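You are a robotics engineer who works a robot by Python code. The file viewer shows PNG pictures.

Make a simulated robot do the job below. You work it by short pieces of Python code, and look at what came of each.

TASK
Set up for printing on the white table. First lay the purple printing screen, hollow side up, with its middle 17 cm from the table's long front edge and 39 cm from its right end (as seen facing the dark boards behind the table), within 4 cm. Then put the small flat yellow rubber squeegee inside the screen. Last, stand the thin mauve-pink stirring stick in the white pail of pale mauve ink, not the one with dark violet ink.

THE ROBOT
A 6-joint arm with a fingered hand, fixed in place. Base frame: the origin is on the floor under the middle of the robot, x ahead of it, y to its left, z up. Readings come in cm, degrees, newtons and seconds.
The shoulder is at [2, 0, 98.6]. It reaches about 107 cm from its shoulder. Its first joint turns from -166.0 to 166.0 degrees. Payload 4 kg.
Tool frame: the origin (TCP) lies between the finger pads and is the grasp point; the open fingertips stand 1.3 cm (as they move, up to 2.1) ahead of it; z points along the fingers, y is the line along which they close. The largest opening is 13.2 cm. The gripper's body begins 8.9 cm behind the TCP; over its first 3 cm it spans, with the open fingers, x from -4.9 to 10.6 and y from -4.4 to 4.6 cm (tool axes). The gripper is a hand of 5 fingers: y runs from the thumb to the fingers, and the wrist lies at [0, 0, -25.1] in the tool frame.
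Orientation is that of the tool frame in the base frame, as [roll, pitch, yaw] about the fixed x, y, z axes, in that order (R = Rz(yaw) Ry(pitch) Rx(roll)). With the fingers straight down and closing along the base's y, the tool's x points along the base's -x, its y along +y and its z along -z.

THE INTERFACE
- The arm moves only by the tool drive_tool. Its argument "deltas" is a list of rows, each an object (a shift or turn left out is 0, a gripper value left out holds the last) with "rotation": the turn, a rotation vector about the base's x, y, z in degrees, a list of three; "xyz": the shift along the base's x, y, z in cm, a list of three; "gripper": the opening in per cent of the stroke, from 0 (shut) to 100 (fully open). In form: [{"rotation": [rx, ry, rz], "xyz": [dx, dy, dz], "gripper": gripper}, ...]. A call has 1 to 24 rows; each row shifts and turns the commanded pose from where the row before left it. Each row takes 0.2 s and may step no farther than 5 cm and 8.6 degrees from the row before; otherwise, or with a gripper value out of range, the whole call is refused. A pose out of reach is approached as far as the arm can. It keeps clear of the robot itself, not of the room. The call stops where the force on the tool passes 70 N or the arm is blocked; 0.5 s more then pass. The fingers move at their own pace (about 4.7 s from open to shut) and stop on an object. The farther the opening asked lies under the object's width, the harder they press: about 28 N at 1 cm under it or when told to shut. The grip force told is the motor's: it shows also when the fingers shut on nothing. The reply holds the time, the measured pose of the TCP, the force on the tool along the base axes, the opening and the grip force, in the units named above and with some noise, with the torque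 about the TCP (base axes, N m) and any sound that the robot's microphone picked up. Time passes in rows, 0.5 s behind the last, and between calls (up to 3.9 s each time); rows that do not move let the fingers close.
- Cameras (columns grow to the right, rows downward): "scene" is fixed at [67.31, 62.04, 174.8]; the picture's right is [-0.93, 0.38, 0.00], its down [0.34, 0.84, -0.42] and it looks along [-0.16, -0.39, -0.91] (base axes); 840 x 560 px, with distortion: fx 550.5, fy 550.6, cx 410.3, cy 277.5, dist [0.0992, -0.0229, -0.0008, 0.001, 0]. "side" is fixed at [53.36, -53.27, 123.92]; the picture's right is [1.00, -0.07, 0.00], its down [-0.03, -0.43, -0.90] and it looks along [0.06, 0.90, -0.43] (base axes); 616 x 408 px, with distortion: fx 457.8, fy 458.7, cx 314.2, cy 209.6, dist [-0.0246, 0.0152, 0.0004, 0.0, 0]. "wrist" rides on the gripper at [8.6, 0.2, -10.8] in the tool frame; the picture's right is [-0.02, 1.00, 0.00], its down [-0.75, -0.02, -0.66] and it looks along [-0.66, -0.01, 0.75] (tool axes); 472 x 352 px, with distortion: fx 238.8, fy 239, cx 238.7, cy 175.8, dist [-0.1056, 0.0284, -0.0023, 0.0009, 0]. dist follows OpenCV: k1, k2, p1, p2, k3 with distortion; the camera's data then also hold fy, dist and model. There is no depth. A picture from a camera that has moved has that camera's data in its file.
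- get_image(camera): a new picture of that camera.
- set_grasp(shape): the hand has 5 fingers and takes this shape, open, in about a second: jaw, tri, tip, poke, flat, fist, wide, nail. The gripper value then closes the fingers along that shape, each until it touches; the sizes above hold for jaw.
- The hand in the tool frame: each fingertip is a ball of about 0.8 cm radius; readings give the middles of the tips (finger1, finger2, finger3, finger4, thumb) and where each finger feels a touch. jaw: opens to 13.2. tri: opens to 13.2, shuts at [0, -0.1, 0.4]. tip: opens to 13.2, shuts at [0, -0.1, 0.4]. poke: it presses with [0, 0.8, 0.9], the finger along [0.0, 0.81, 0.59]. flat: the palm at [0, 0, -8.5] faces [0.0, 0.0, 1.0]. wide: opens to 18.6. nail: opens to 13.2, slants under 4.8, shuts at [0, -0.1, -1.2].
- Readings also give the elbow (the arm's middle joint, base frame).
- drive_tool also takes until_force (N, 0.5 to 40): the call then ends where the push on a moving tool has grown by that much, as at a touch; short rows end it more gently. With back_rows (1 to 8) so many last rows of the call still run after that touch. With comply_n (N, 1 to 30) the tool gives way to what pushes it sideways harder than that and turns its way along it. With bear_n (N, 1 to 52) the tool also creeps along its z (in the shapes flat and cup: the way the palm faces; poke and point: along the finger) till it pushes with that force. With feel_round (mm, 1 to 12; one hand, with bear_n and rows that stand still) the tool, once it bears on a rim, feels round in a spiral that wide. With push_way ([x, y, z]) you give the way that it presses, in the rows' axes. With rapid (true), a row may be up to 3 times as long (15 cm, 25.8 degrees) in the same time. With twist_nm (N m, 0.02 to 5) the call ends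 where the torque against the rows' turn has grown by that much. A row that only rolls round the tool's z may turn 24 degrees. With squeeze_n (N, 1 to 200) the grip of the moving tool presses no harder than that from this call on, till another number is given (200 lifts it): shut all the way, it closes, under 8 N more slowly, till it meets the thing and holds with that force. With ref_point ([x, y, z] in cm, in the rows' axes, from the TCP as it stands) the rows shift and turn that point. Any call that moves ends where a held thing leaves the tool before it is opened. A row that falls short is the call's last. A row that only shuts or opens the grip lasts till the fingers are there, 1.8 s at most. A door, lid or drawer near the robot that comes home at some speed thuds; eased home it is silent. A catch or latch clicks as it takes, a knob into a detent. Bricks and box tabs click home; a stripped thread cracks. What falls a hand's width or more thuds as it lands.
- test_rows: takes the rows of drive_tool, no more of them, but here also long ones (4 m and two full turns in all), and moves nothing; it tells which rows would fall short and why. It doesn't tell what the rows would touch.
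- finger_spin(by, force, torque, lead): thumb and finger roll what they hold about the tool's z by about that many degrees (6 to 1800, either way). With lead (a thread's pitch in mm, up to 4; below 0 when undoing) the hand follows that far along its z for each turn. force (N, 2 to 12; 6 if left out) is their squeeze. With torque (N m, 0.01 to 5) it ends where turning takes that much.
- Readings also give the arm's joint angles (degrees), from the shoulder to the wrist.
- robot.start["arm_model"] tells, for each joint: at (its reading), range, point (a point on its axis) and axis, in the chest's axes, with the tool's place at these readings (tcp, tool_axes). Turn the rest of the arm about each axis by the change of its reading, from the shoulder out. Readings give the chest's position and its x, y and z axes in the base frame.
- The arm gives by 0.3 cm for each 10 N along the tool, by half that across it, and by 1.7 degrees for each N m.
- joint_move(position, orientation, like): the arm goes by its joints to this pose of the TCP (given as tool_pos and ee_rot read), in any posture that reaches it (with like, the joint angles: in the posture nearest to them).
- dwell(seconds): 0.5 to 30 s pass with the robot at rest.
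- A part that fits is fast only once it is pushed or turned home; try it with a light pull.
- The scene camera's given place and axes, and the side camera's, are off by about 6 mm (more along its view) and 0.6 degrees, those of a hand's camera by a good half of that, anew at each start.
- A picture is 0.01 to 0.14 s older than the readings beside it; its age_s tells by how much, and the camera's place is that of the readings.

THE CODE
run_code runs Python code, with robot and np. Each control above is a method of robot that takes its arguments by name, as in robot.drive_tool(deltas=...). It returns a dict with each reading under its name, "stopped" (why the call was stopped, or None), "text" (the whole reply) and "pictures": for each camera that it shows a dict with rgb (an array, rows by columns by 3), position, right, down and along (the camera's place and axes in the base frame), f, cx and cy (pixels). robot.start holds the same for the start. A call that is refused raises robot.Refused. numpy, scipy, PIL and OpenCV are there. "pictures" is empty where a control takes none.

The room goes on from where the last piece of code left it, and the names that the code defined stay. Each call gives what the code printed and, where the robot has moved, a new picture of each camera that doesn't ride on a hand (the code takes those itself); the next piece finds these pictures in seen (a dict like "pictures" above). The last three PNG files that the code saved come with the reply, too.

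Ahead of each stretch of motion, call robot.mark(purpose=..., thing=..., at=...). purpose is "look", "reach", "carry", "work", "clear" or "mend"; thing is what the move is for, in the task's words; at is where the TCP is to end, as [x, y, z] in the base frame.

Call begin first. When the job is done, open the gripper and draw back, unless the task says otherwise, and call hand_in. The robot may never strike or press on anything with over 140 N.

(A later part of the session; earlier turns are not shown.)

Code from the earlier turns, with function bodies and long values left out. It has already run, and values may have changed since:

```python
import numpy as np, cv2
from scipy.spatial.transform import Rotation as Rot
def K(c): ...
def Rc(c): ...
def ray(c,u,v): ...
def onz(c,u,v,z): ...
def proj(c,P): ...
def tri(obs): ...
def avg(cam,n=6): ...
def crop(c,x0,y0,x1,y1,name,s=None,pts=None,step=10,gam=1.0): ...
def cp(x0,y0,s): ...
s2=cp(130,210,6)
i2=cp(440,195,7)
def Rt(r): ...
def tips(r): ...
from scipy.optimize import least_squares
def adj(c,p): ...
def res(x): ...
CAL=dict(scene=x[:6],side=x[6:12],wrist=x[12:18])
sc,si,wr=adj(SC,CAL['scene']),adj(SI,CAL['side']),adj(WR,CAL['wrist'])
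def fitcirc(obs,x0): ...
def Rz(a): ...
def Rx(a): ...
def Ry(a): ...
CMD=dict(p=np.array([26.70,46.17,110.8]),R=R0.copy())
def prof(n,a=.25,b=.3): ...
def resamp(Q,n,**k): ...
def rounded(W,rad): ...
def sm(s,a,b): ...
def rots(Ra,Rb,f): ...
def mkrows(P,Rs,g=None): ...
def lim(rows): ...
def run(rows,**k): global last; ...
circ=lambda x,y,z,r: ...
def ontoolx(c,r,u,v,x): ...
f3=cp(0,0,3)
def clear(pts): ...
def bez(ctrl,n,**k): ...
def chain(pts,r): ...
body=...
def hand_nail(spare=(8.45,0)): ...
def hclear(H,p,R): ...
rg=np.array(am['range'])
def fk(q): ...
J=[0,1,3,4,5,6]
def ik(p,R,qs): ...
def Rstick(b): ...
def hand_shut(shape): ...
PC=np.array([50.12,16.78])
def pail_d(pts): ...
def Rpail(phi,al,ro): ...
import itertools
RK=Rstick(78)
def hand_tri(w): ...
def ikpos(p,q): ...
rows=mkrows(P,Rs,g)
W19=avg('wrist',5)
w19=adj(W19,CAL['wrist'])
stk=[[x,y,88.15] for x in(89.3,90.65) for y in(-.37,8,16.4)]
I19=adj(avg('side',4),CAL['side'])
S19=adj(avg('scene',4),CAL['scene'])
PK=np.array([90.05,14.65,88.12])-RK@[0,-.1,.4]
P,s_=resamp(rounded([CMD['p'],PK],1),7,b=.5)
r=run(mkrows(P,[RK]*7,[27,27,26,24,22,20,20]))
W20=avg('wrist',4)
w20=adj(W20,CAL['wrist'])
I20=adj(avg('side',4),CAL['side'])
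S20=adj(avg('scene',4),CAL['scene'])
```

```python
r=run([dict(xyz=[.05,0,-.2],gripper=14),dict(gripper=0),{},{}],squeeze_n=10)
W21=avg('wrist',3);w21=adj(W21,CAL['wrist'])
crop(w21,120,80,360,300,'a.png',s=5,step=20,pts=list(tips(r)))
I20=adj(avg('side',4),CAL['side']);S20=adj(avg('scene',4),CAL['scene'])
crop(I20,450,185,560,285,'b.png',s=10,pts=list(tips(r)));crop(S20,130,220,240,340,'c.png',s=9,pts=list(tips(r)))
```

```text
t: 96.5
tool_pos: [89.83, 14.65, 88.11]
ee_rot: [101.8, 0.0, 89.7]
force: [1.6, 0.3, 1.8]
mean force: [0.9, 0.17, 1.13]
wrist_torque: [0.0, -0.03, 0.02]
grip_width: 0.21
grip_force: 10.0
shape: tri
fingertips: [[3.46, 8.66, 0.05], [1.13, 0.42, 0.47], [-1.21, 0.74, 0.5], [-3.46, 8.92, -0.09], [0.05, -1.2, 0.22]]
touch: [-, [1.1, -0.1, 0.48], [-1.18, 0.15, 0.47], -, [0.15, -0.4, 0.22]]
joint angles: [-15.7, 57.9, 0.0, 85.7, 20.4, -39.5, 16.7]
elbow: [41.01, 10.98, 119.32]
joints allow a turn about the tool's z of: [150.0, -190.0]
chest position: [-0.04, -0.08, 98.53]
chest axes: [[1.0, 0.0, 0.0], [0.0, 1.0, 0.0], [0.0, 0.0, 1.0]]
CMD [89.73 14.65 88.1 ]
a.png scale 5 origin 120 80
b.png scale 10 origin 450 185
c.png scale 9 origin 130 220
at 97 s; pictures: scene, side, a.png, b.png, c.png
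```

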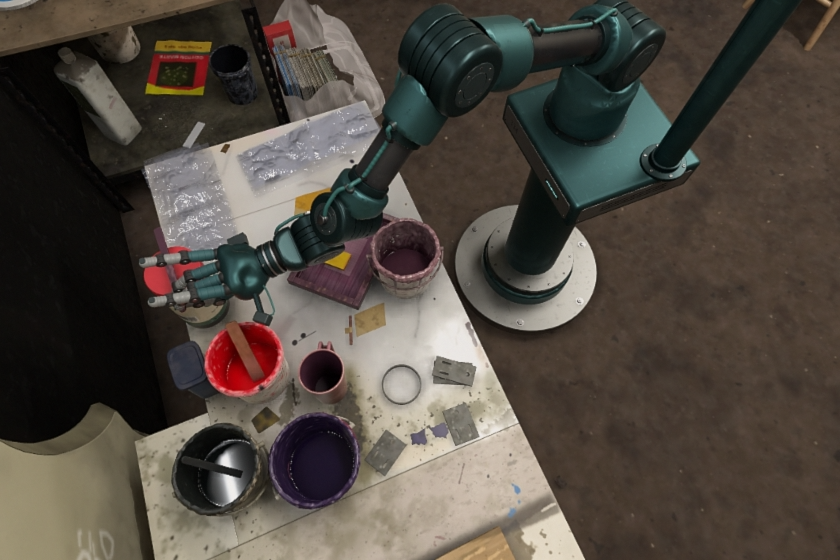

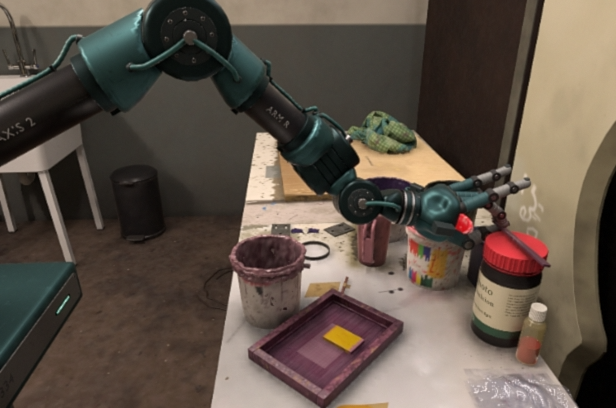

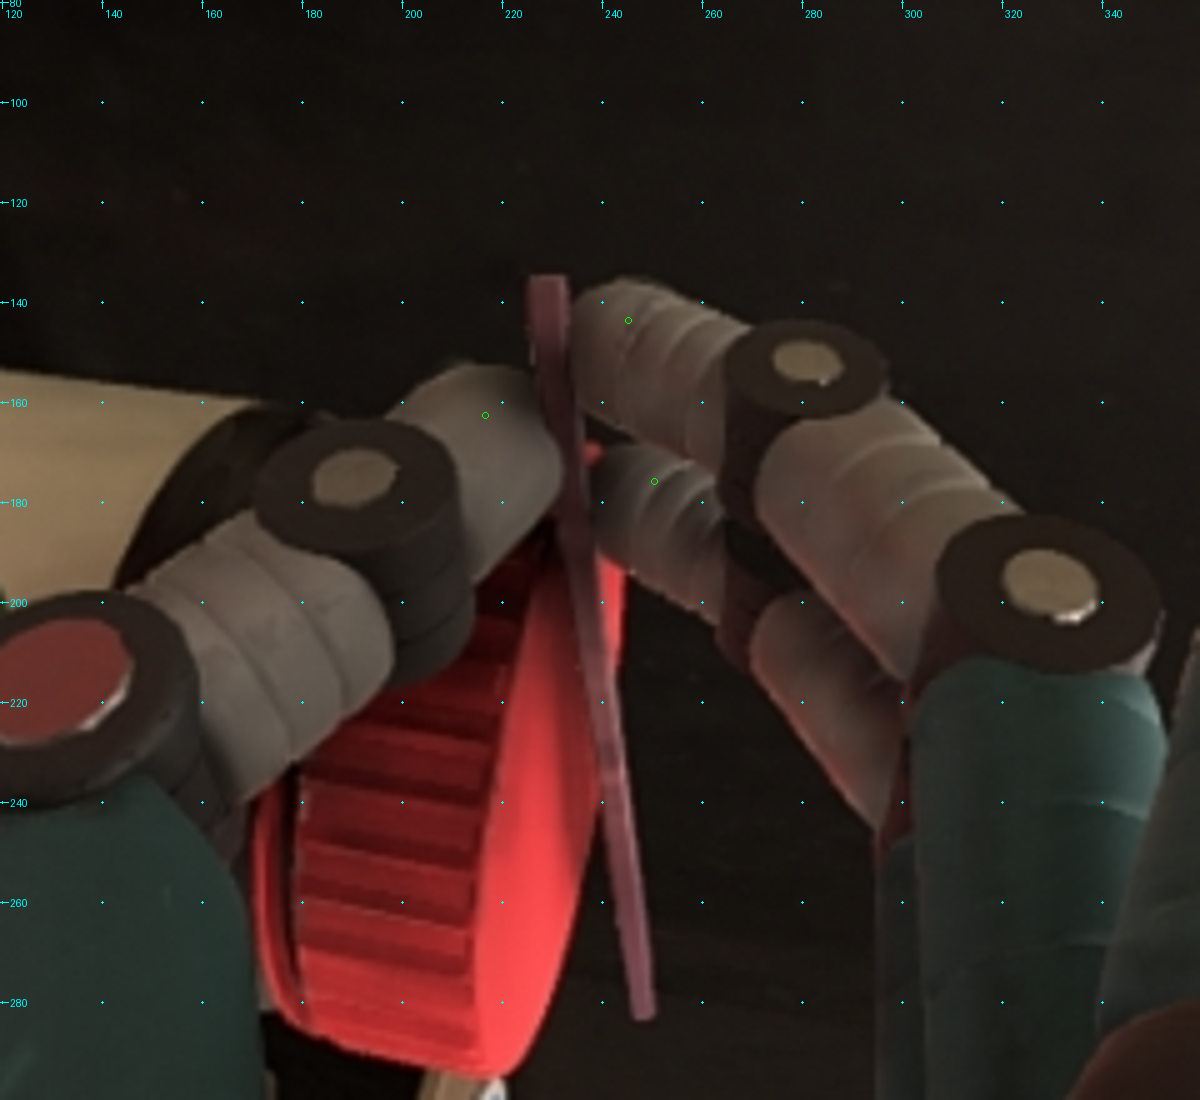

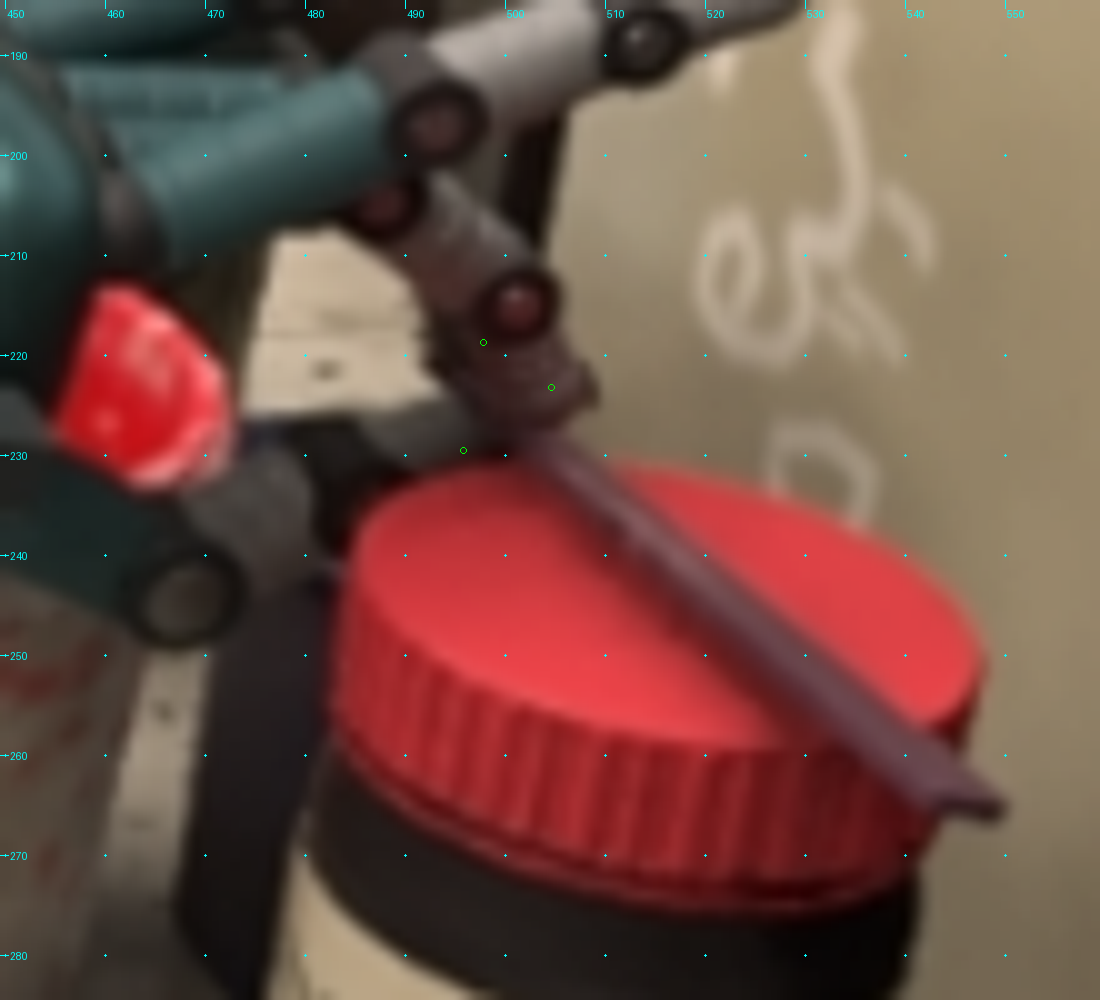

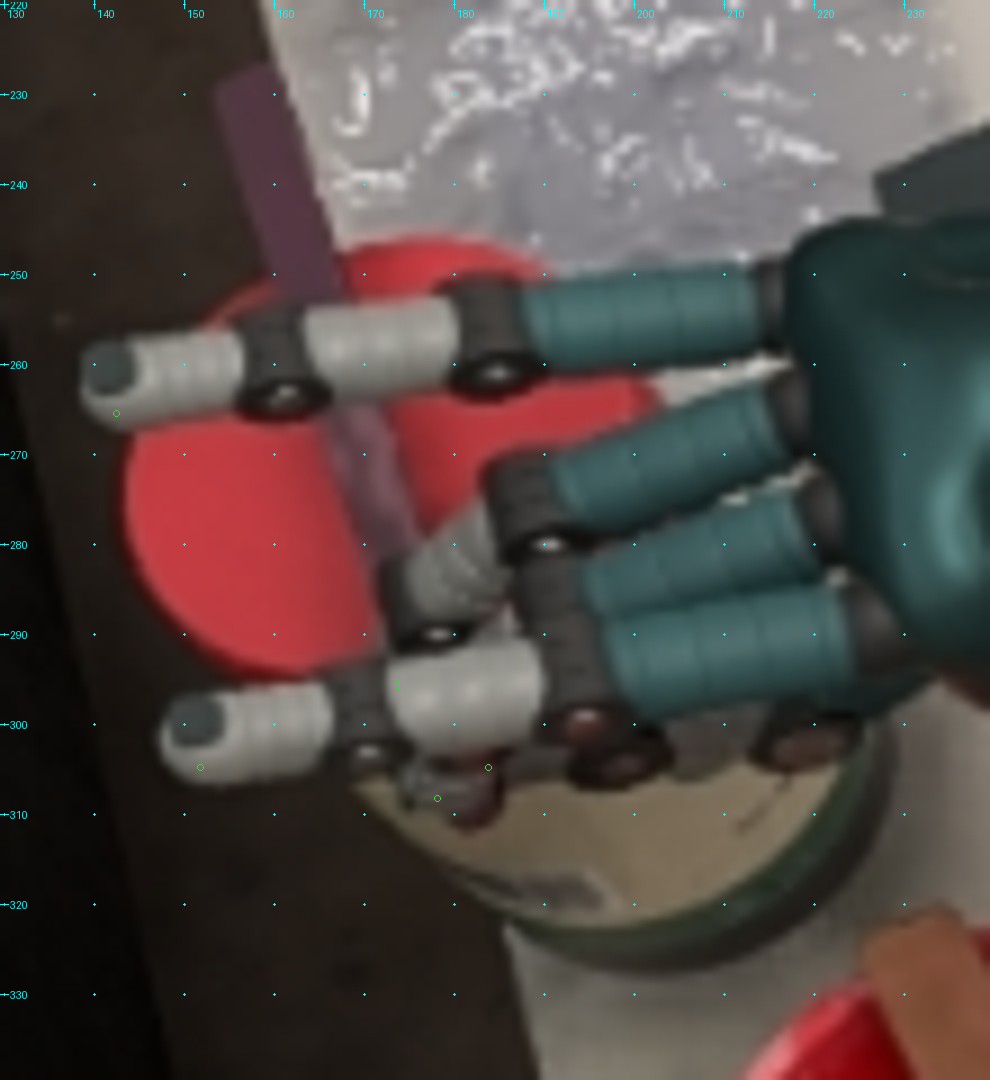

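```python
robot.mark(purpose='carry',thing='mauve-pink stirring stick',at=[52,17.5,85.3])
P,s_=resamp(rounded([CMD['p'],CMD['p']+[-.4,.2,3.2]],1),5,a=.5,b=.25)
r=run(mkrows(P,[RK]*5))
W22=avg('wrist',4);w22=adj(W22,CAL['wrist'])
crop(w22,120,80,360,300,'a.png',s=5,step=20)
I22=adj(avg('side',4),CAL['side']);S22=adj(avg('scene',4),CAL['scene'])
crop(I22,460,175,570,275,'b.png',s=10);crop(S22,120,210,230,330,'c.png',s=9)
```

```text
t: 97.9
tool_pos: [89.24, 14.65, 91.22]
ee_rot: [101.8, 0.0, 89.7]
force: [-0.3, -0.7, -0.6]
wrist_torque: [0.01, 0.01, 0.03]
grip_width: 0.25
grip_force: 10.1
shape: tri
fingertips: [[3.47, 8.38, 0.26], [1.13, 0.42, 0.47], [-1.24, 0.61, 0.5], [-3.5, 8.8, -0.02], [0.05, -1.2, 0.22]]
touch: [-, [1.12, -0.08, 0.4], [-1.07, 0.01, 0.41], -, [0.03, -0.41, 0.33]]
joint angles: [-15.9, 54.7, 0.0, 87.0, 20.1, -37.6, 16.1]
elbow: [39.87, 10.81, 121.57]
joints allow a turn about the tool's z of: [150.0, -180.0]
chest position: [-0.04, -0.08, 98.53]
chest axes: [[1.0, 0.0, 0.0], [0.0, 1.0, 0.0], [0.0, 0.0, 1.0]]
CMD [89.33 14.85 91.3 ]
a.png scale 5 origin 120 80
b.png scale 10 origin 460 175
c.png scale 9 origin 120 210
at 98 s; pictures: scene, side, a.png, b.png, c.png
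```

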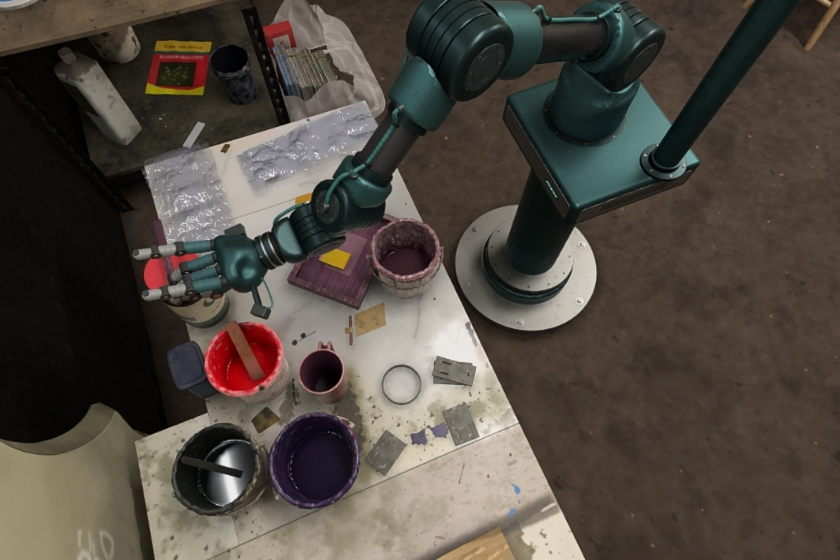

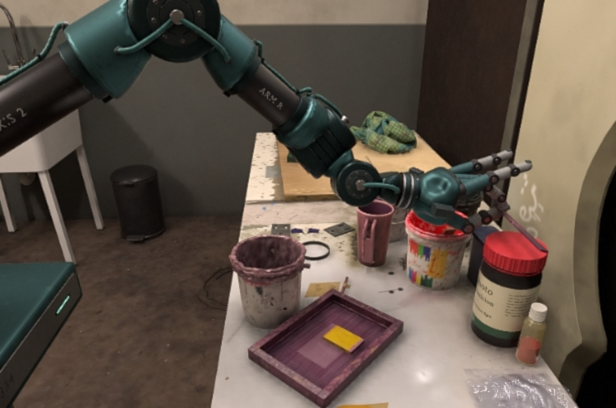

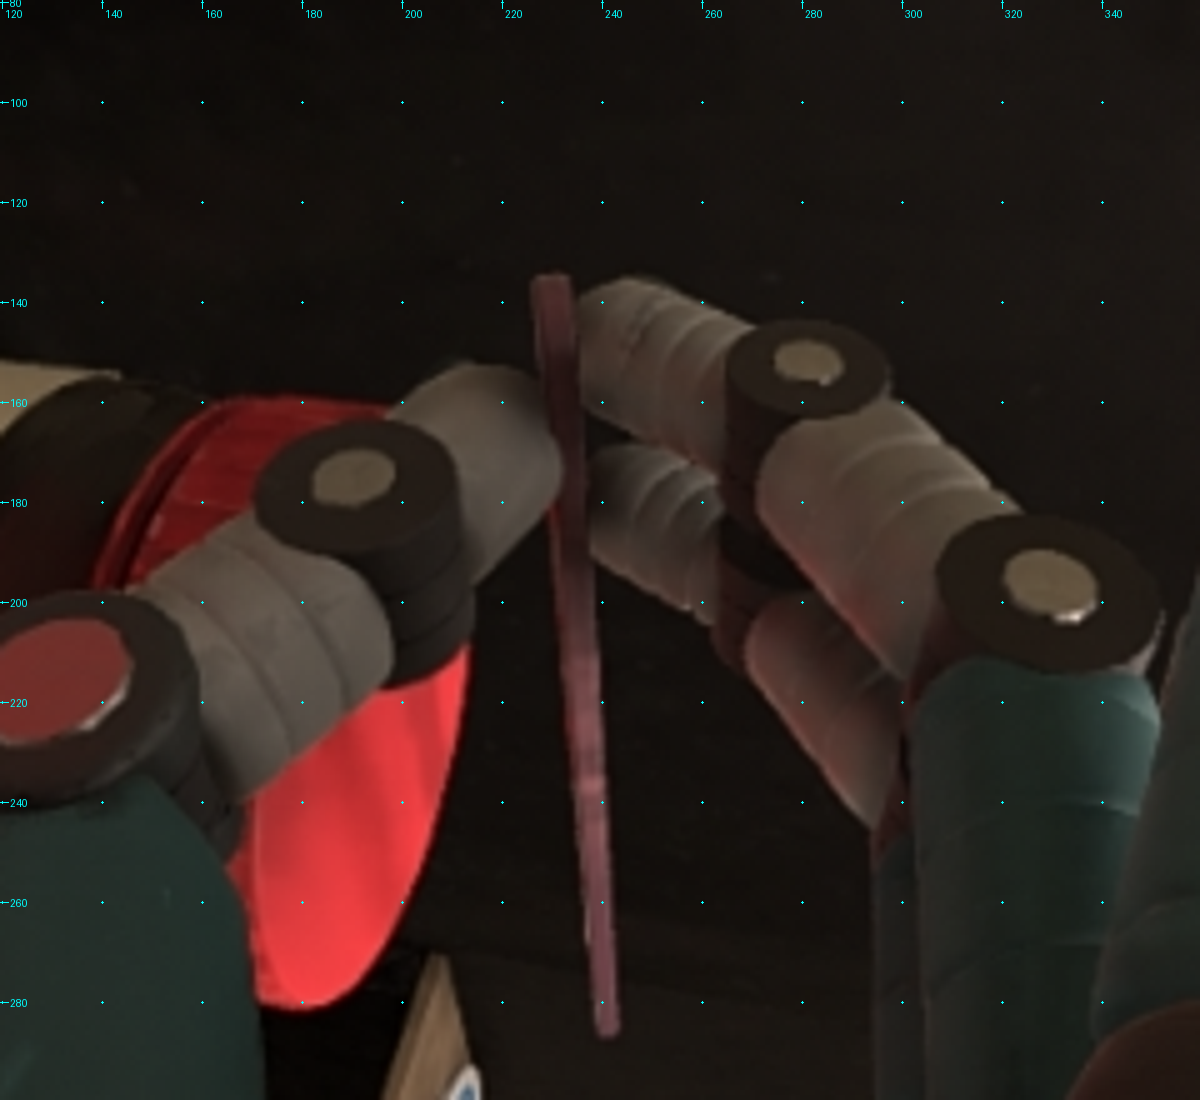

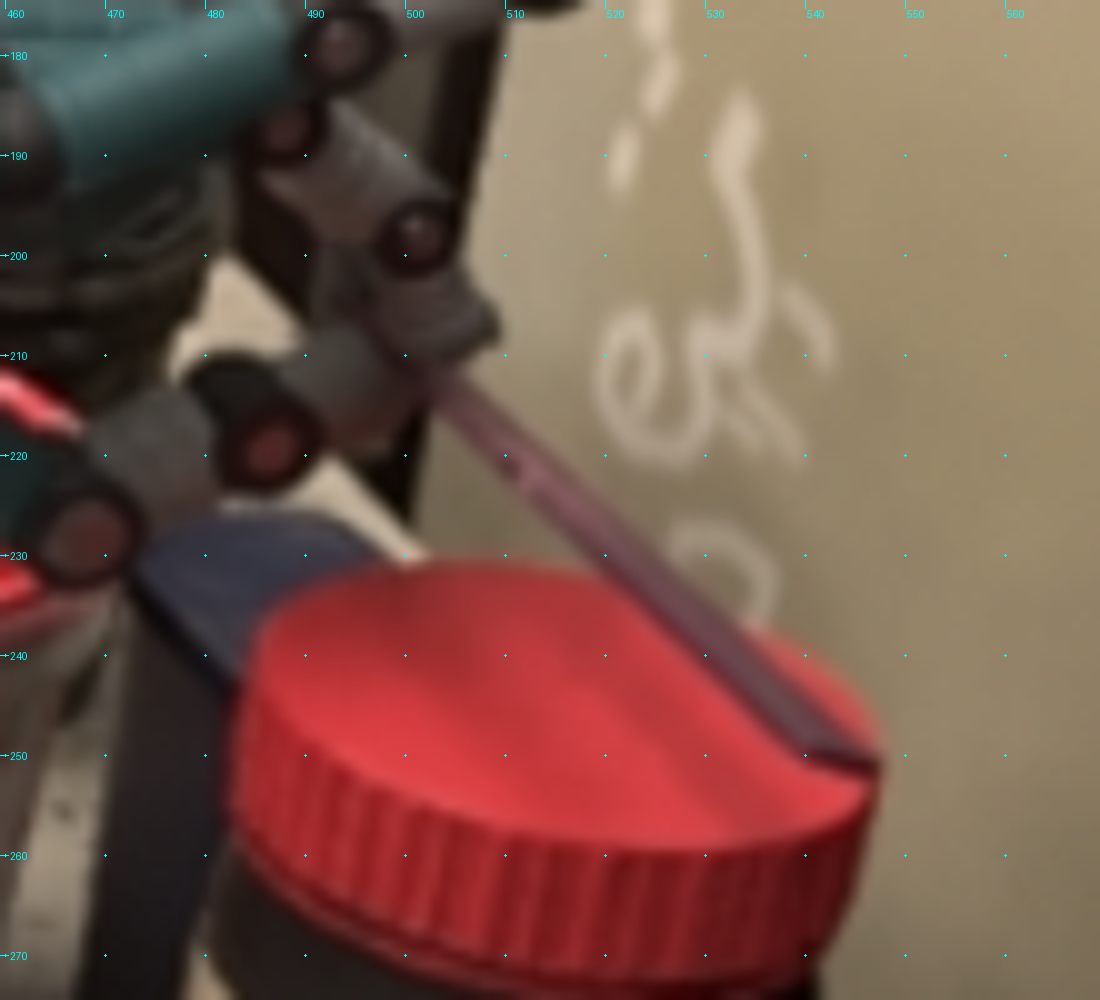

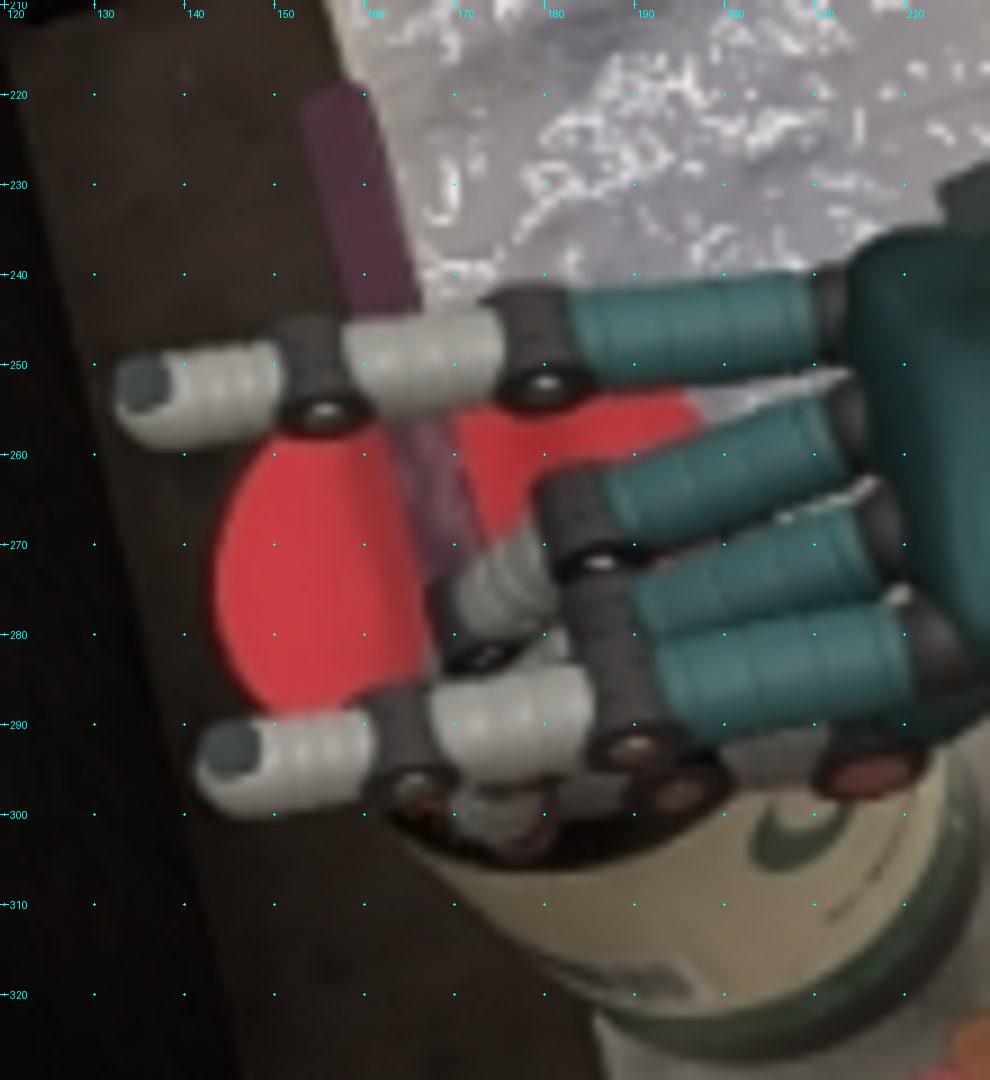

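```python
e=tri([(w22,*cp(120,80,5)(608,1018)),(si,*cp(460,175,10)(838,760)),(sc,*cp(120,210,9)(330,90))]);print(e)
tipT=Rt(r).T@(e[0]-np.array(r['tool_pos']));print(tipT)
topT=np.array([1.95,-.27,.4])
stickH=np.array([[*(tipT+(topT-tipT)*t),.6] for t in np.linspace(0,1,40)])
H,_=hand_shut('tri')
res_=[]
for phi in(40,55):
  for al,ro,fu,fv in itertools.product((8,12,15,18),(-12,-8,-4,0,4,8,12),(-1.5,-.5,.5,1.5),(-2.5,-1.5,-.5,.5,1.5)):
    R=Rpail(phi,al,ro);foot=np.r_[PC,70.6]+Rz(phi)@[fu,fv,0];p=foot-R@tipT
    ch_=(pail_d(p+H[:,:3]@R.T)-H[:,3]).min();cs_=(pail_d(p+stickH[:,:3]@R.T)-.6).min()
    d=R@(topT-tipT);d/=np.linalg.norm(d);u=d[:2]/np.linalg.norm(d[:2]);f=foot[:2]-PC
    L=-f@u+np.sqrt((f@u)**2+5.45**2-f@f)
    if cs_>.4: res_.append((round(ch_,2),round(cs_,2),phi,al,ro,fu,fv,round(np.degrees(np.arccos(d[2])),0),round(np.degrees(np.arctan2(L,12.3)),0)))
res_.sort(reverse=True)
for b in [b for b in res_ if b[-1]<=24][:14]: print(tuple(map(float,b)))
for phi in(40,50,60,70):
    R=Rpail(phi,15,0);p=np.r_[PC,70.6]-R@tipT
    print(phi,p.round(1),ik(p,R,[0,20,0,130,60,-70,-40]).round(0),ik(p+[0,0,15],R,[0,20,0,130,60,-70,-40]).round(0))
```

```text
(array([89.39, -0.2 , 91.3 ]), [[1.3, 0.6], [0.3, 0.6], [0.3, 0.6]])
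[-14.84901105   0.12488378   0.20657933]
(0.63, 1.96, 55.0, 12.0, 4.0, -0.5, -1.5, 13.0, 24.0)
(0.63, 1.96, 40.0, 12.0, 4.0, -0.5, -1.5, 13.0, 24.0)
(0.5, 2.54, 55.0, 8.0, 4.0, -0.5, -1.5, 9.0, 23.0)
(0.5, 2.54, 40.0, 8.0, 4.0, -0.5, -1.5, 9.0, 23.0)
(0.31, 1.67, 55.0, 8.0, 4.0, -0.5, -2.5, 9.0, 20.0)
(0.31, 1.67, 40.0, 8.0, 4.0, -0.5, -2.5, 9.0, 20.0)
(0.3, 1.88, 55.0, 8.0, 4.0, 0.5, -1.5, 9.0, 20.0)
(0.3, 1.88, 40.0, 8.0, 4.0, 0.5, -1.5, 9.0, 20.0)
(0.29, 2.42, 55.0, 8.0, 4.0, 0.5, -0.5, 9.0, 21.0)
(0.29, 2.42, 40.0, 8.0, 4.0, 0.5, -0.5, 9.0, 21.0)
(0.29, 1.77, 55.0, 8.0, 0.0, 0.5, -2.5, 9.0, 21.0)
(0.29, 1.77, 40.0, 8.0, 0.0, 0.5, -2.5, 9.0, 21.0)
(0.29, 1.41, 55.0, 8.0, 4.0, -1.5, -2.5, 9.0, 24.0)
(0.29, 1.41, 40.0, 8.0, 4.0, -1.5, -2.5, 9.0, 24.0)
40 [52.8 19.2 85. ] [  8.  64.   0. 151. 258. -43. -34.] [  7.  28.   0. 147. 294. -39.  19.]
50 [52.4 19.7 85. ] [ 12.  59.   0. 144. 274. -31. -18.] [ 11.  30.   0. 143. 290. -25.  16.]
60 [51.8 20.  85. ] [ 14.  56.   0. 138. 281. -19. -10.] [ -11.   40.    0.  139.  110. -141. -166.]
70 [51.2 20.2 85. ] [ 15.  55.   0. 131. 284.  -7.  -5.] [ 15.  34.   0. 131. 286.  -1.  16.]
at 98 s; pictures: none, as the robot has not moved
```

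```python
def ikb(p,R,qs):
    def f(x):
        q=np.zeros(7);q[J]=x;a,B=fk(q);return np.r_[a-p,Rot.from_matrix(B@R.T).as_rotvec(degrees=True)*.5]
    s=least_squares(f,np.clip(np.array(qs,float)[J],rg[J,0]+.1,rg[J,1]-.1),bounds=(rg[J,0],rg[J,1]));q=np.zeros(7);q[J]=s.x;return q,s.cost
for phi in(60,70,80,90,100):
    R=Rpail(phi,12,4);p=np.r_[PC,71.0]+Rz(phi)@[0,-1.5,0]-R@tipT
    a=ikb(p,R,[10,50,0,130,-70,-10,0]);b=ikb(p+[0,0,14],R,a[0]);print(phi,p.round(1),a[0].round(0),round(a[1],2),b[0].round(0),round(b[1],2),(pail_d(p+H[:,:3]@R.T)-H[:,3]).min().round(2),(pail_d(p+stickH[:,:3]@R.T)-.6).min().round(2))
phi=72;RF=Rpail(phi,12,4);PF=np.r_[PC,71.0]+Rz(phi)@[0,-1.5,0]-RF@tipT
p0=CMD['p'].copy();hv=PF+[0,0,13.5]
P,s_=bez([p0,p0+[-2,0,9],[72,16,104],hv+[2,0,7],hv],24,a=.15,b=.3)
tt=np.arange(1,25)/24
Rs=rots(RK,RF,sm(tt,.06,.85))
q=np.array(r['joint angles']);out=[]
for p,R in zip(P,Rs):
    q,c_=ikb(p,R,q);print(p.round(1),(p+R@tipT).round(1),q.round(0),round(c_,2),hclear(np.r_[H,stickH],p,R))
rows=mkrows(P,Rs);print(lim(rows));print(robot.test_rows(deltas=rows)['text'])
```

```text
60 [53.6 18.1 85.5] [ 17.  57.   0. 134. -81. -15.  -5.] 0.0 [ 16.  36.   0. 135. -76. -11.  16.] 0.0 0.51 1.66
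70 [53.4 18.7 85.5] [ 17.  57.   0. 127. -78.  -4.   1.] 0.0 [ 17.  38.   0. 127. -78.  -0.  19.] 0.0 0.51 1.66
80 [53.  19.2 85.5] [ 16.  58.   0. 119. -78.   7.   6.] 0.0 [ 16.  41.   0. 119. -81.  10.  22.] 0.0 0.51 1.66
90 [52.5 19.7 85.5] [ 15.  59.   0. 111. -80.  16.  11.] 0.0 [ 15.  43.   0. 112. -84.  18.  26.] 0.14 0.51 1.66
100 [52.  20.  85.5] [ 13.  61.   0. 102. -84.  25.  17.] 0.01 [ 13.  44.   0. 108. -84.  24.  28.] 4.65 0.51 1.66
[89.2 14.9 91.7] [89.4  0.  91.8] [-16.  54.   0.  87.  20. -37.  16.] 0.0 ('jar', 1.4)
[88.8 14.9 92.9] [89.1  0.  92.7] [-16.  52.   0.  88.  18. -36.  16.] 0.0 ('jar', 2.4)
[87.8 14.9 94.5] [88.4  0.1 93.6] [-15.  49.   0.  90.  14. -34.  15.] 0.0 ('jar', 4.0)
[86.5 15.  96.1] [87.4  0.3 94.3] [-13.  46.   0.  93.  10. -31.  15.] 0.0 ('jar', 5.7)
[84.8 15.1 97.4] [86.1  0.6 94.6] [-12.  42.   0.  96.   4. -29.  15.] 0.0 ('jar', 6.2)
[83.1 15.3 98.5] [84.7  1.  94.7] [-10.  39.   0.  98.  -1. -26.  15.] 0.0 ('jar', 6.6)
[81.2 15.5 99.5] [83.1  1.6 94.5] [ -8.  37.   0. 100.  -7. -23.  16.] 0.0 ('jar', 6.9)
[ 79.3  15.7 100.3] [81.4  2.3 94.1] [ -6.  34.   0. 102. -14. -20.  17.] 0.0 ('jar', 7.2)
[ 77.3  15.9 101. ] [79.5  3.2 93.6] [ -4.  33.   0. 103. -20. -17.  18.] 0.0 ('jar', 7.7)
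[ 75.3  16.1 101.6] [77.5  4.2 93. ] [ -1.  31.   0. 105. -27. -14.  19.] 0.0 ('jar', 8.6)
[ 73.3  16.3 102.1] [75.4  5.3 92.4] [  2.  31.   0. 106. -34. -11.  21.] 0.0 ('jar', 9.9)
[ 71.2  16.5 102.5] [73.1  6.5 91.8] [  4.  30.   0. 107. -40.  -8.  22.] 0.0 ('jar', 11.7)
[ 69.2  16.8 102.9] [70.8  7.8 91.2] [  6.  30.   0. 108. -47.  -6.  24.] 0.0 ('jar', 13.8)
[ 67.1  17.  103.1] [68.3  9.1 90.6] [  9.  31.   0. 109. -53.  -4.  26.] 0.0 ('pail', 14.3)
[ 65.   17.3 103.3] [65.8 10.5 90.1] [ 10.  31.   0. 110. -58.  -2.  27.] 0.0 ('pail', 11.6)
[ 62.9  17.6 103.3] [63.2 11.7 89.6] [ 12.  32.   0. 112. -63.  -1.  28.] 0.0 ('pail', 9.1)
[ 60.9  17.9 103.2] [60.6 13.  89.2] [ 13.  33.   0. 114. -68.   0.  28.] 0.0 ('pail', 6.8)
[ 58.8  18.1 102.9] [58.1 14.1 88.6] [ 14.  34.   0. 116. -72.   1.  28.] 0.0 ('pail', 5.1)
[ 57.   18.4 102.4] [55.7 15.1 88. ] [ 15.  35.   0. 119. -75.   2.  27.] 0.0 ('pail', 4.2)
[ 55.4  18.6 101.7] [53.8 15.9 87.1] [ 16.  37.   0. 121. -77.   2.  25.] 0.0 ('pail', 3.3)
[ 54.3  18.7 100.8] [52.5 16.2 86.2] [ 16.  38.   0. 123. -78.   2.  23.] 0.0 ('pail', 2.4)
[53.6 18.8 99.9] [51.9 16.3 85.3] [ 17.  38.   0. 125. -78.   2.  21.] 0.0 ('pail', 1.5)
[53.4 18.8 99.3] [51.6 16.3 84.7] [ 17.  39.   0. 126. -78.   2.  19.] 0.0 ('pail', 0.9)
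[53.3 18.8 99. ] [51.5 16.3 84.5] [ 17.  39.   0. 126. -78.   2.  19.] 0.0 ('pail', 0.7)
(24, np.float64(2.1), np.float64(6.6))
every row is in reach
fingertips at the last pose, as now bent (base frame): [[61.8, 16.7, 101.8], [54.2, 19.1, 100.1], [53.9, 18.7, 97.7], [61.2, 15.2, 95.0], [52.3, 19.2, 99.1]]
at 98 s; pictures: scene, side
```

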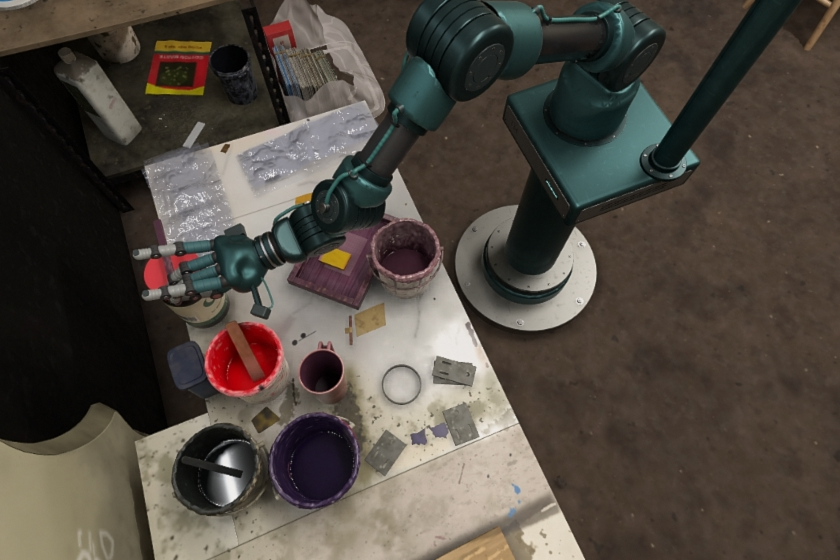

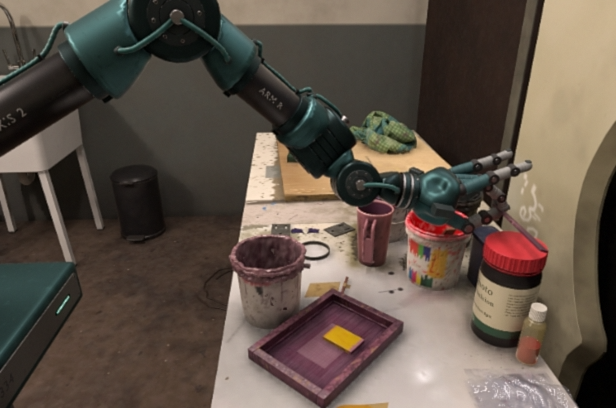

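```python
robot.mark(purpose='carry',thing='mauve-pink stirring stick',at=PF.round(1).tolist())
r=run(rows)
W23=avg('wrist',4);w23=adj(W23,CAL['wrist']);I23=adj(avg('side',4),CAL['side']);S23=adj(avg('scene',4),CAL['scene'])
pp=np.array(r['tool_pos']);mk=[pp+Rt(r)@tipT,pp+Rt(r)@topT]+circ(*PC,82.9,6.63)
crop(w23,0,0,472,352,'a.png',s=2,step=20,pts=mk)
crop(I23,190,100,380,340,'b.png',s=5,pts=mk);crop(S23,320,150,470,310,'c.png',s=7,pts=mk+list(pp+H[75:,:3]@Rt(r).T))
```

```text
t: 103.1
tool_pos: [53.36, 18.69, 98.99]
ee_rot: [-163.0, -77.2, 54.7]
force: [-0.6, -0.4, 0.4]
wrist_torque: [0.0, -0.01, -0.02]
grip_width: 0.25
grip_force: 9.9
shape: tri
fingertips: [[3.47, 8.38, 0.26], [1.13, 0.42, 0.47], [-1.24, 0.61, 0.5], [-3.52, 8.7, 0.03], [0.05, -1.2, 0.22]]
touch: [-, [1.14, 0.1, 0.44], [-1.2, 0.04, 0.35], -, [0.01, -0.36, 0.3]]
joint angles: [16.9, 39.1, 0.0, 125.6, -78.0, 2.2, 18.9]
elbow: [32.36, -9.06, 131.18]
joints allow a turn about the tool's z of: [150.0, -190.0]
chest position: [-0.04, -0.08, 98.53]
chest axes: [[1.0, 0.0, 0.0], [0.0, 1.0, 0.0], [0.0, 0.0, 1.0]]
CMD [53.3  18.77 99.04]
a.png scale 2 origin 0 0
b.png scale 5 origin 190 100
c.png scale 7 origin 320 150
at 103 s; pictures: scene, side, a.png, b.png, c.png
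```

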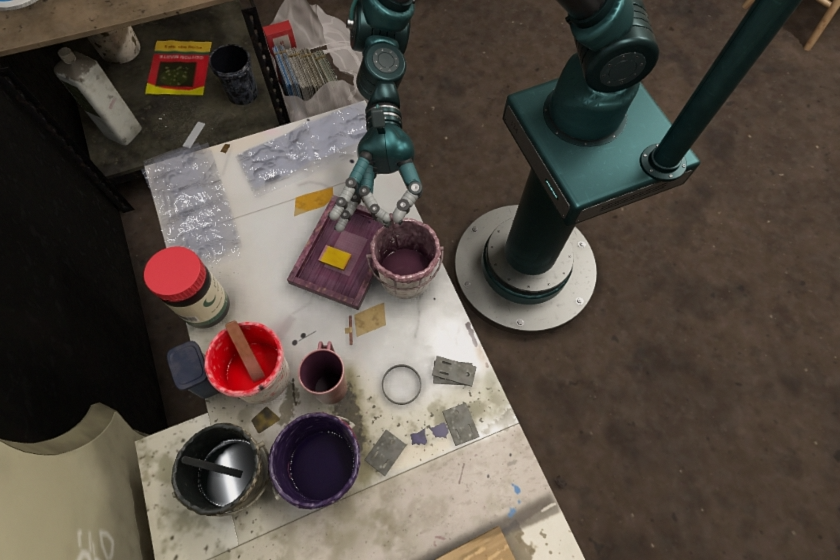

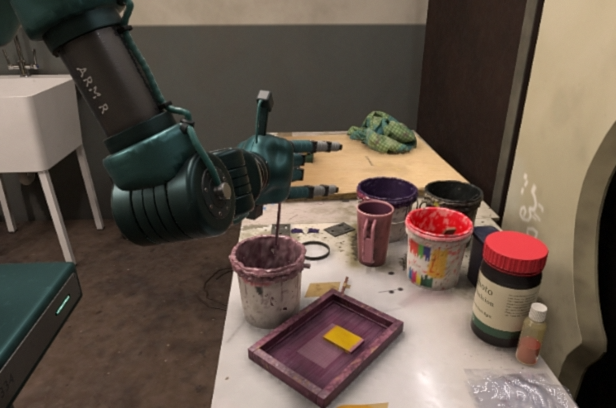

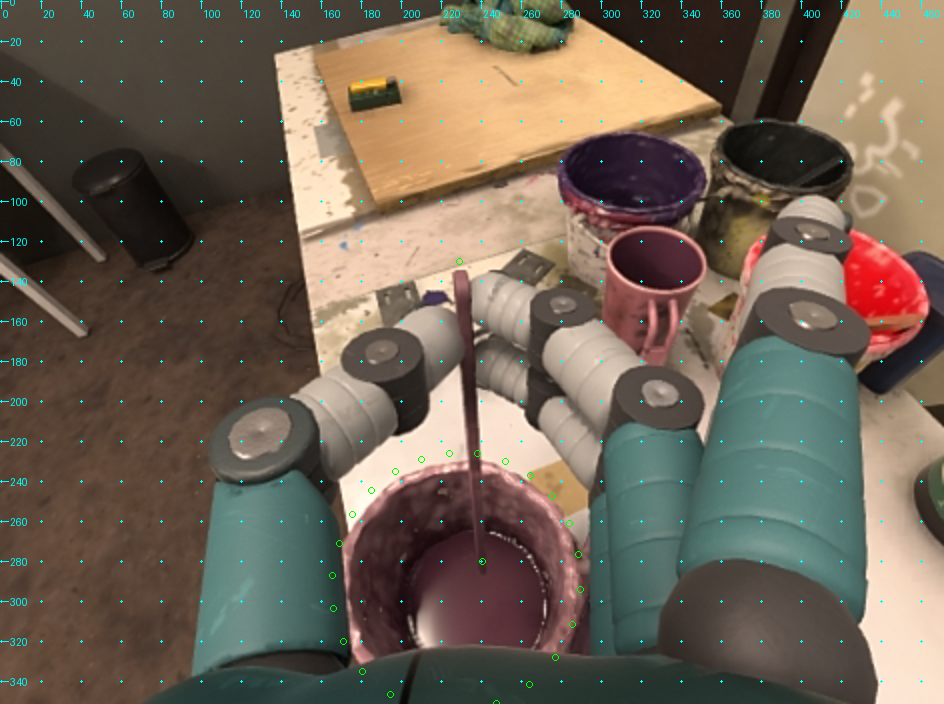

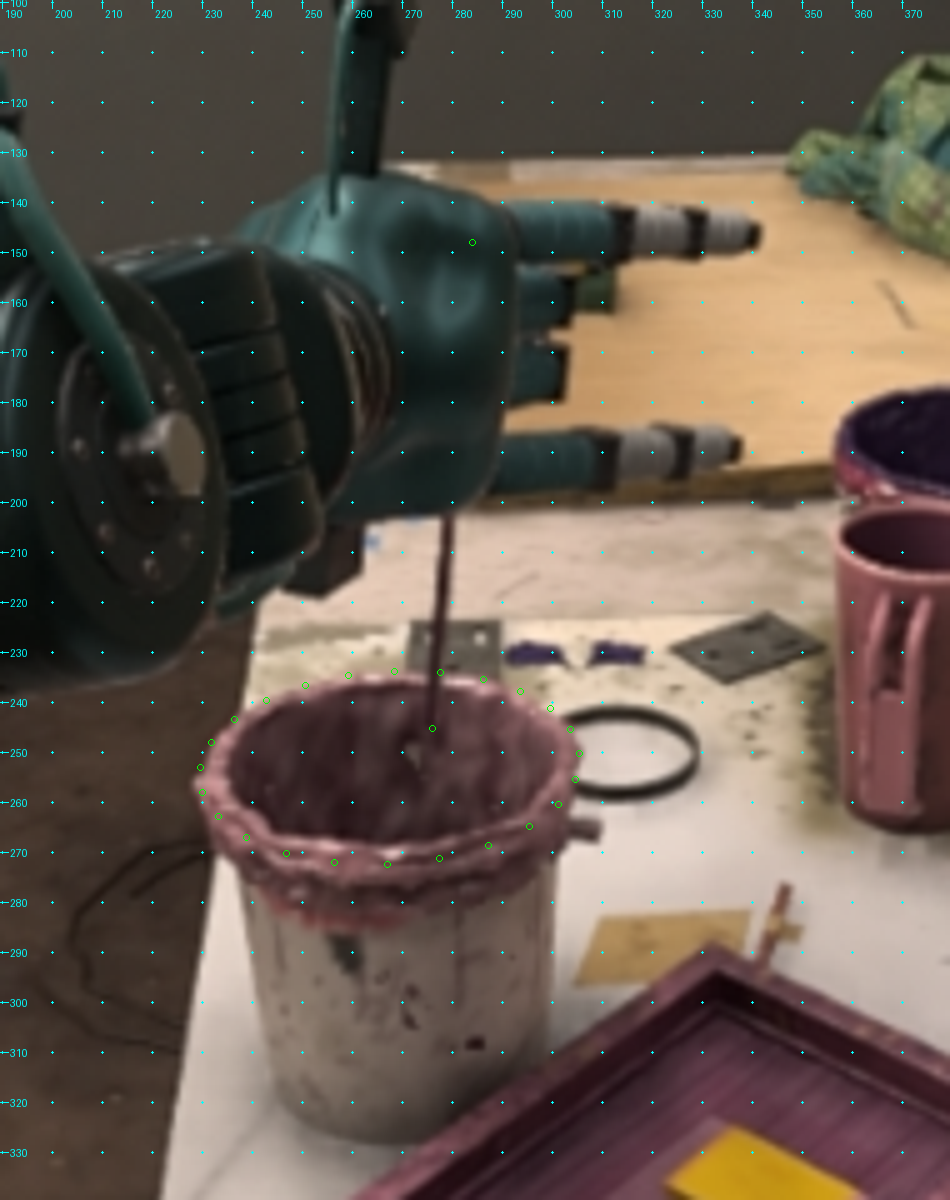

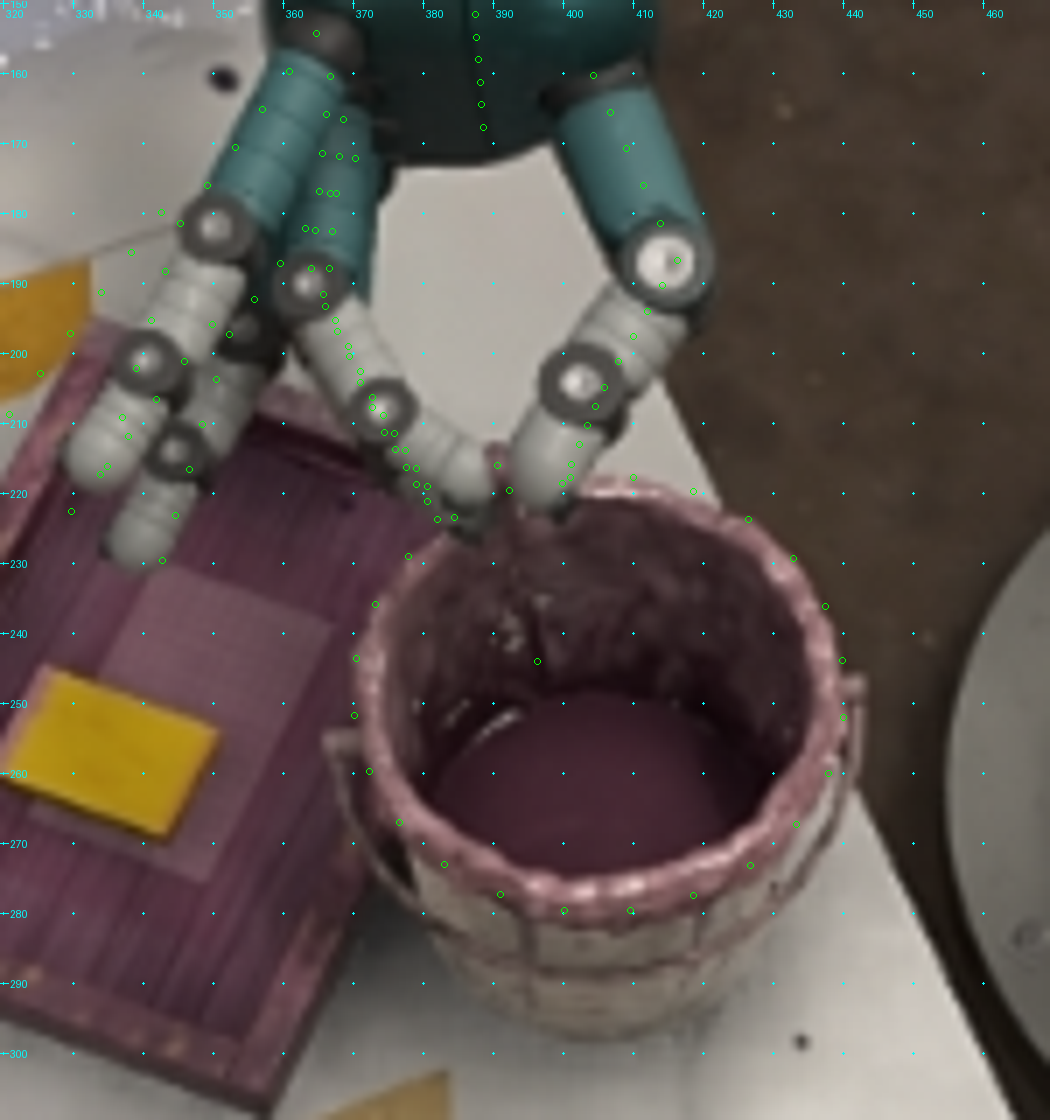

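```python
H2=np.array(body+chain([[0,-3,-9.5],[0,-4.6,-4.8],[0,-2.7,-1.9],[0,-1.8,.3]],1.15)+sum([chain([[x,3,-9.5],[x,3.7,-4.9],[x,2.5,-1.7],[x,1.4,.5]],.9) for x in(-1.2,1.2)],[])+sum([chain([[x,3,-9.5],[x,5.7,-5.3],[x,8.6,0]],.9)+chain([[x,3,-9.5],[x,6.3,-5.7],[x,10.3,-1.2]],.9) for x in(-3.5,3.5)],[]))
d=pail_d(PF+H2[:,:3]@RF.T)-H2[:,3]
for i in np.argsort(d)[:6]: print(H2[i].round(1),d[i].round(2))
res_=[]
for al,ro,fu,fv in itertools.product((12,14,16,18),(0,2,4,6,8),(-1,-.5,0,.5),(-2,-1.5,-1,-.5,0,.5)):
    R=Rpail(phi,al,ro);foot=np.r_[PC,70.9]+Rz(phi)@[fu,fv,0];p=foot-R@tipT
    ch_=(pail_d(p+H2[:,:3]@R.T)-H2[:,3]).min();cs_=(pail_d(p+stickH[:,:3]@R.T)-.6).min()
    d=R@(topT-tipT);d/=np.linalg.norm(d);u=d[:2]/np.linalg.norm(d[:2]);f=foot[:2]-PC
    L=-f@u+np.sqrt((f@u)**2+5.45**2-f@f)
    if cs_>.5: res_.append((round(ch_,2),round(cs_,2),al,ro,fu,fv,round(np.degrees(np.arccos(d[2])),0),round(np.degrees(np.arctan2(L,12.3)),0)))
res_.sort(reverse=True)
for b in [b for b in res_ if b[-1]<=24][:12]: print(tuple(map(float,b)))
```

```text
[ -3.6  -1.6 -10.3   1.5] 0.51
[ -3.6  -3.1 -10.3   1.5] 0.59
[ -3.6   0.  -10.3   1.5] 0.65
[-1.2  1.4  0.5  0.9] 0.71
[-3.5  5.2 -6.1  0.9] 0.78
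[-3.5  4.6 -7.   0.9] 0.82
(0.82, 2.01, 12.0, 4.0, -0.5, -1.5, 13.0, 24.0)
(0.81, 1.97, 12.0, 2.0, -0.5, -2.0, 13.0, 24.0)
(0.8, 2.05, 12.0, 6.0, -0.5, -1.0, 13.0, 24.0)
(0.71, 1.96, 12.0, 4.0, -1.0, -2.0, 13.0, 24.0)
(0.62, 2.01, 12.0, 6.0, -1.0, -1.5, 13.0, 24.0)
(0.59, 1.64, 14.0, 2.0, -0.5, -2.0, 15.0, 24.0)
(0.56, 1.67, 14.0, 4.0, -0.5, -1.5, 15.0, 24.0)
(0.56, 1.66, 12.0, 4.0, -0.5, -2.0, 13.0, 23.0)
(0.52, 1.71, 14.0, 6.0, -0.5, -1.0, 15.0, 24.0)
(0.51, 1.7, 12.0, 6.0, -0.5, -1.5, 13.0, 23.0)
(0.46, 1.75, 12.0, 8.0, -0.5, -1.0, 14.0, 23.0)
(0.45, 1.71, 12.0, 8.0, 0.0, -0.5, 14.0, 23.0)
at 103 s; pictures: none, as the robot has not moved
```

```python
PF=np.r_[PC,70.7]+Rz(phi)@[-.5,-1.5,0]-RF@tipT;print(PF)
robot.mark(purpose='carry',thing='mauve-pink stirring stick',at=PF.round(1).tolist())
P,s_=resamp(rounded([CMD['p'],PF+[0,0,5.5]],1),7,a=.35,b=.35)
r=run(mkrows(P,[RF]*7))
if not r['stopped'] and np.linalg.norm(r['force'])<2.5:
    P,s_=resamp(rounded([CMD['p'],PF],1),14,a=.1,b=.4)
    r=run(mkrows(P,[RF]*14),until_force=2)
W24=avg('wrist',4);w24=adj(W24,CAL['wrist']);I24=adj(avg('side',4),CAL['side']);S24=adj(avg('scene',4),CAL['scene'])
mk=circ(*PC,82.9,6.63)
crop(w24,0,0,472,352,'a.png',s=3,step=20,gam=.8)
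crop(I24,190,160,380,340,'b.png',s=5,pts=mk);crop(S24,320,170,470,310,'c.png',s=7,pts=mk)
```

```text
[53.14852945 18.2979346  85.24061486]
t: 104.9
tool_pos: [53.27, 18.17, 90.86]
ee_rot: [-163.0, -77.4, 54.6]
force: [-0.3, 0.7, -0.6]
wrist_torque: [-0.02, 0.0, -0.01]
grip_width: 0.25
grip_force: 10.3
shape: tri
fingertips: [[3.47, 8.38, 0.26], [1.13, 0.42, 0.47], [-1.24, 0.61, 0.5], [-3.52, 8.7, 0.03], [0.05, -1.2, 0.22]]
touch: [-, [1.13, -0.05, 0.42], [-1.21, 0.01, 0.42], -, [0.01, -0.41, 0.26]]
joint angles: [17.5, 49.7, 0.0, 126.6, -77.8, 0.4, 7.5]
elbow: [37.41, -10.98, 124.95]
joints allow a turn about the tool's z of: [160.0, -180.0]
chest position: [-0.04, -0.08, 98.53]
chest axes: [[1.0, 0.0, 0.0], [0.0, 1.0, 0.0], [0.0, 0.0, 1.0]]
CMD [53.15 18.3  90.74]
t: 108.0
tool_pos: [53.22, 18.08, 85.22]
ee_rot: [-163.1, -77.2, 54.8]
force: [0.7, 0.0, 0.0]
wrist_torque: [0.0, 0.02, -0.02]
grip_width: 0.2
grip_force: 10.1
shape: tri
fingertips: [[3.47, 8.38, 0.26], [1.13, 0.42, 0.47], [-1.24, 0.61, 0.5], [-3.52, 8.7, 0.03], [0.05, -1.2, 0.22]]
touch: [-, [1.06, -0.09, 0.42], [-1.27, 0.04, 0.38], -, [-0.03, -0.4, 0.22]]
joint angles: [17.6, 57.2, 0.0, 125.3, -77.8, -0.8, 1.5]
elbow: [40.25, -12.1, 119.98]
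joints allow a turn about the tool's z of: [170.0, -170.0]
chest position: [-0.04, -0.08, 98.53]
chest axes: [[1.0, 0.0, 0.0], [0.0, 1.0, 0.0], [0.0, 0.0, 1.0]]
CMD [53.15 18.3  85.24]
a.png scale 3 origin 0 0
b.png scale 5 origin 190 160
c.png scale 7 origin 320 170
at 109 s; pictures: scene, side, a.png, b.png, c.png
```

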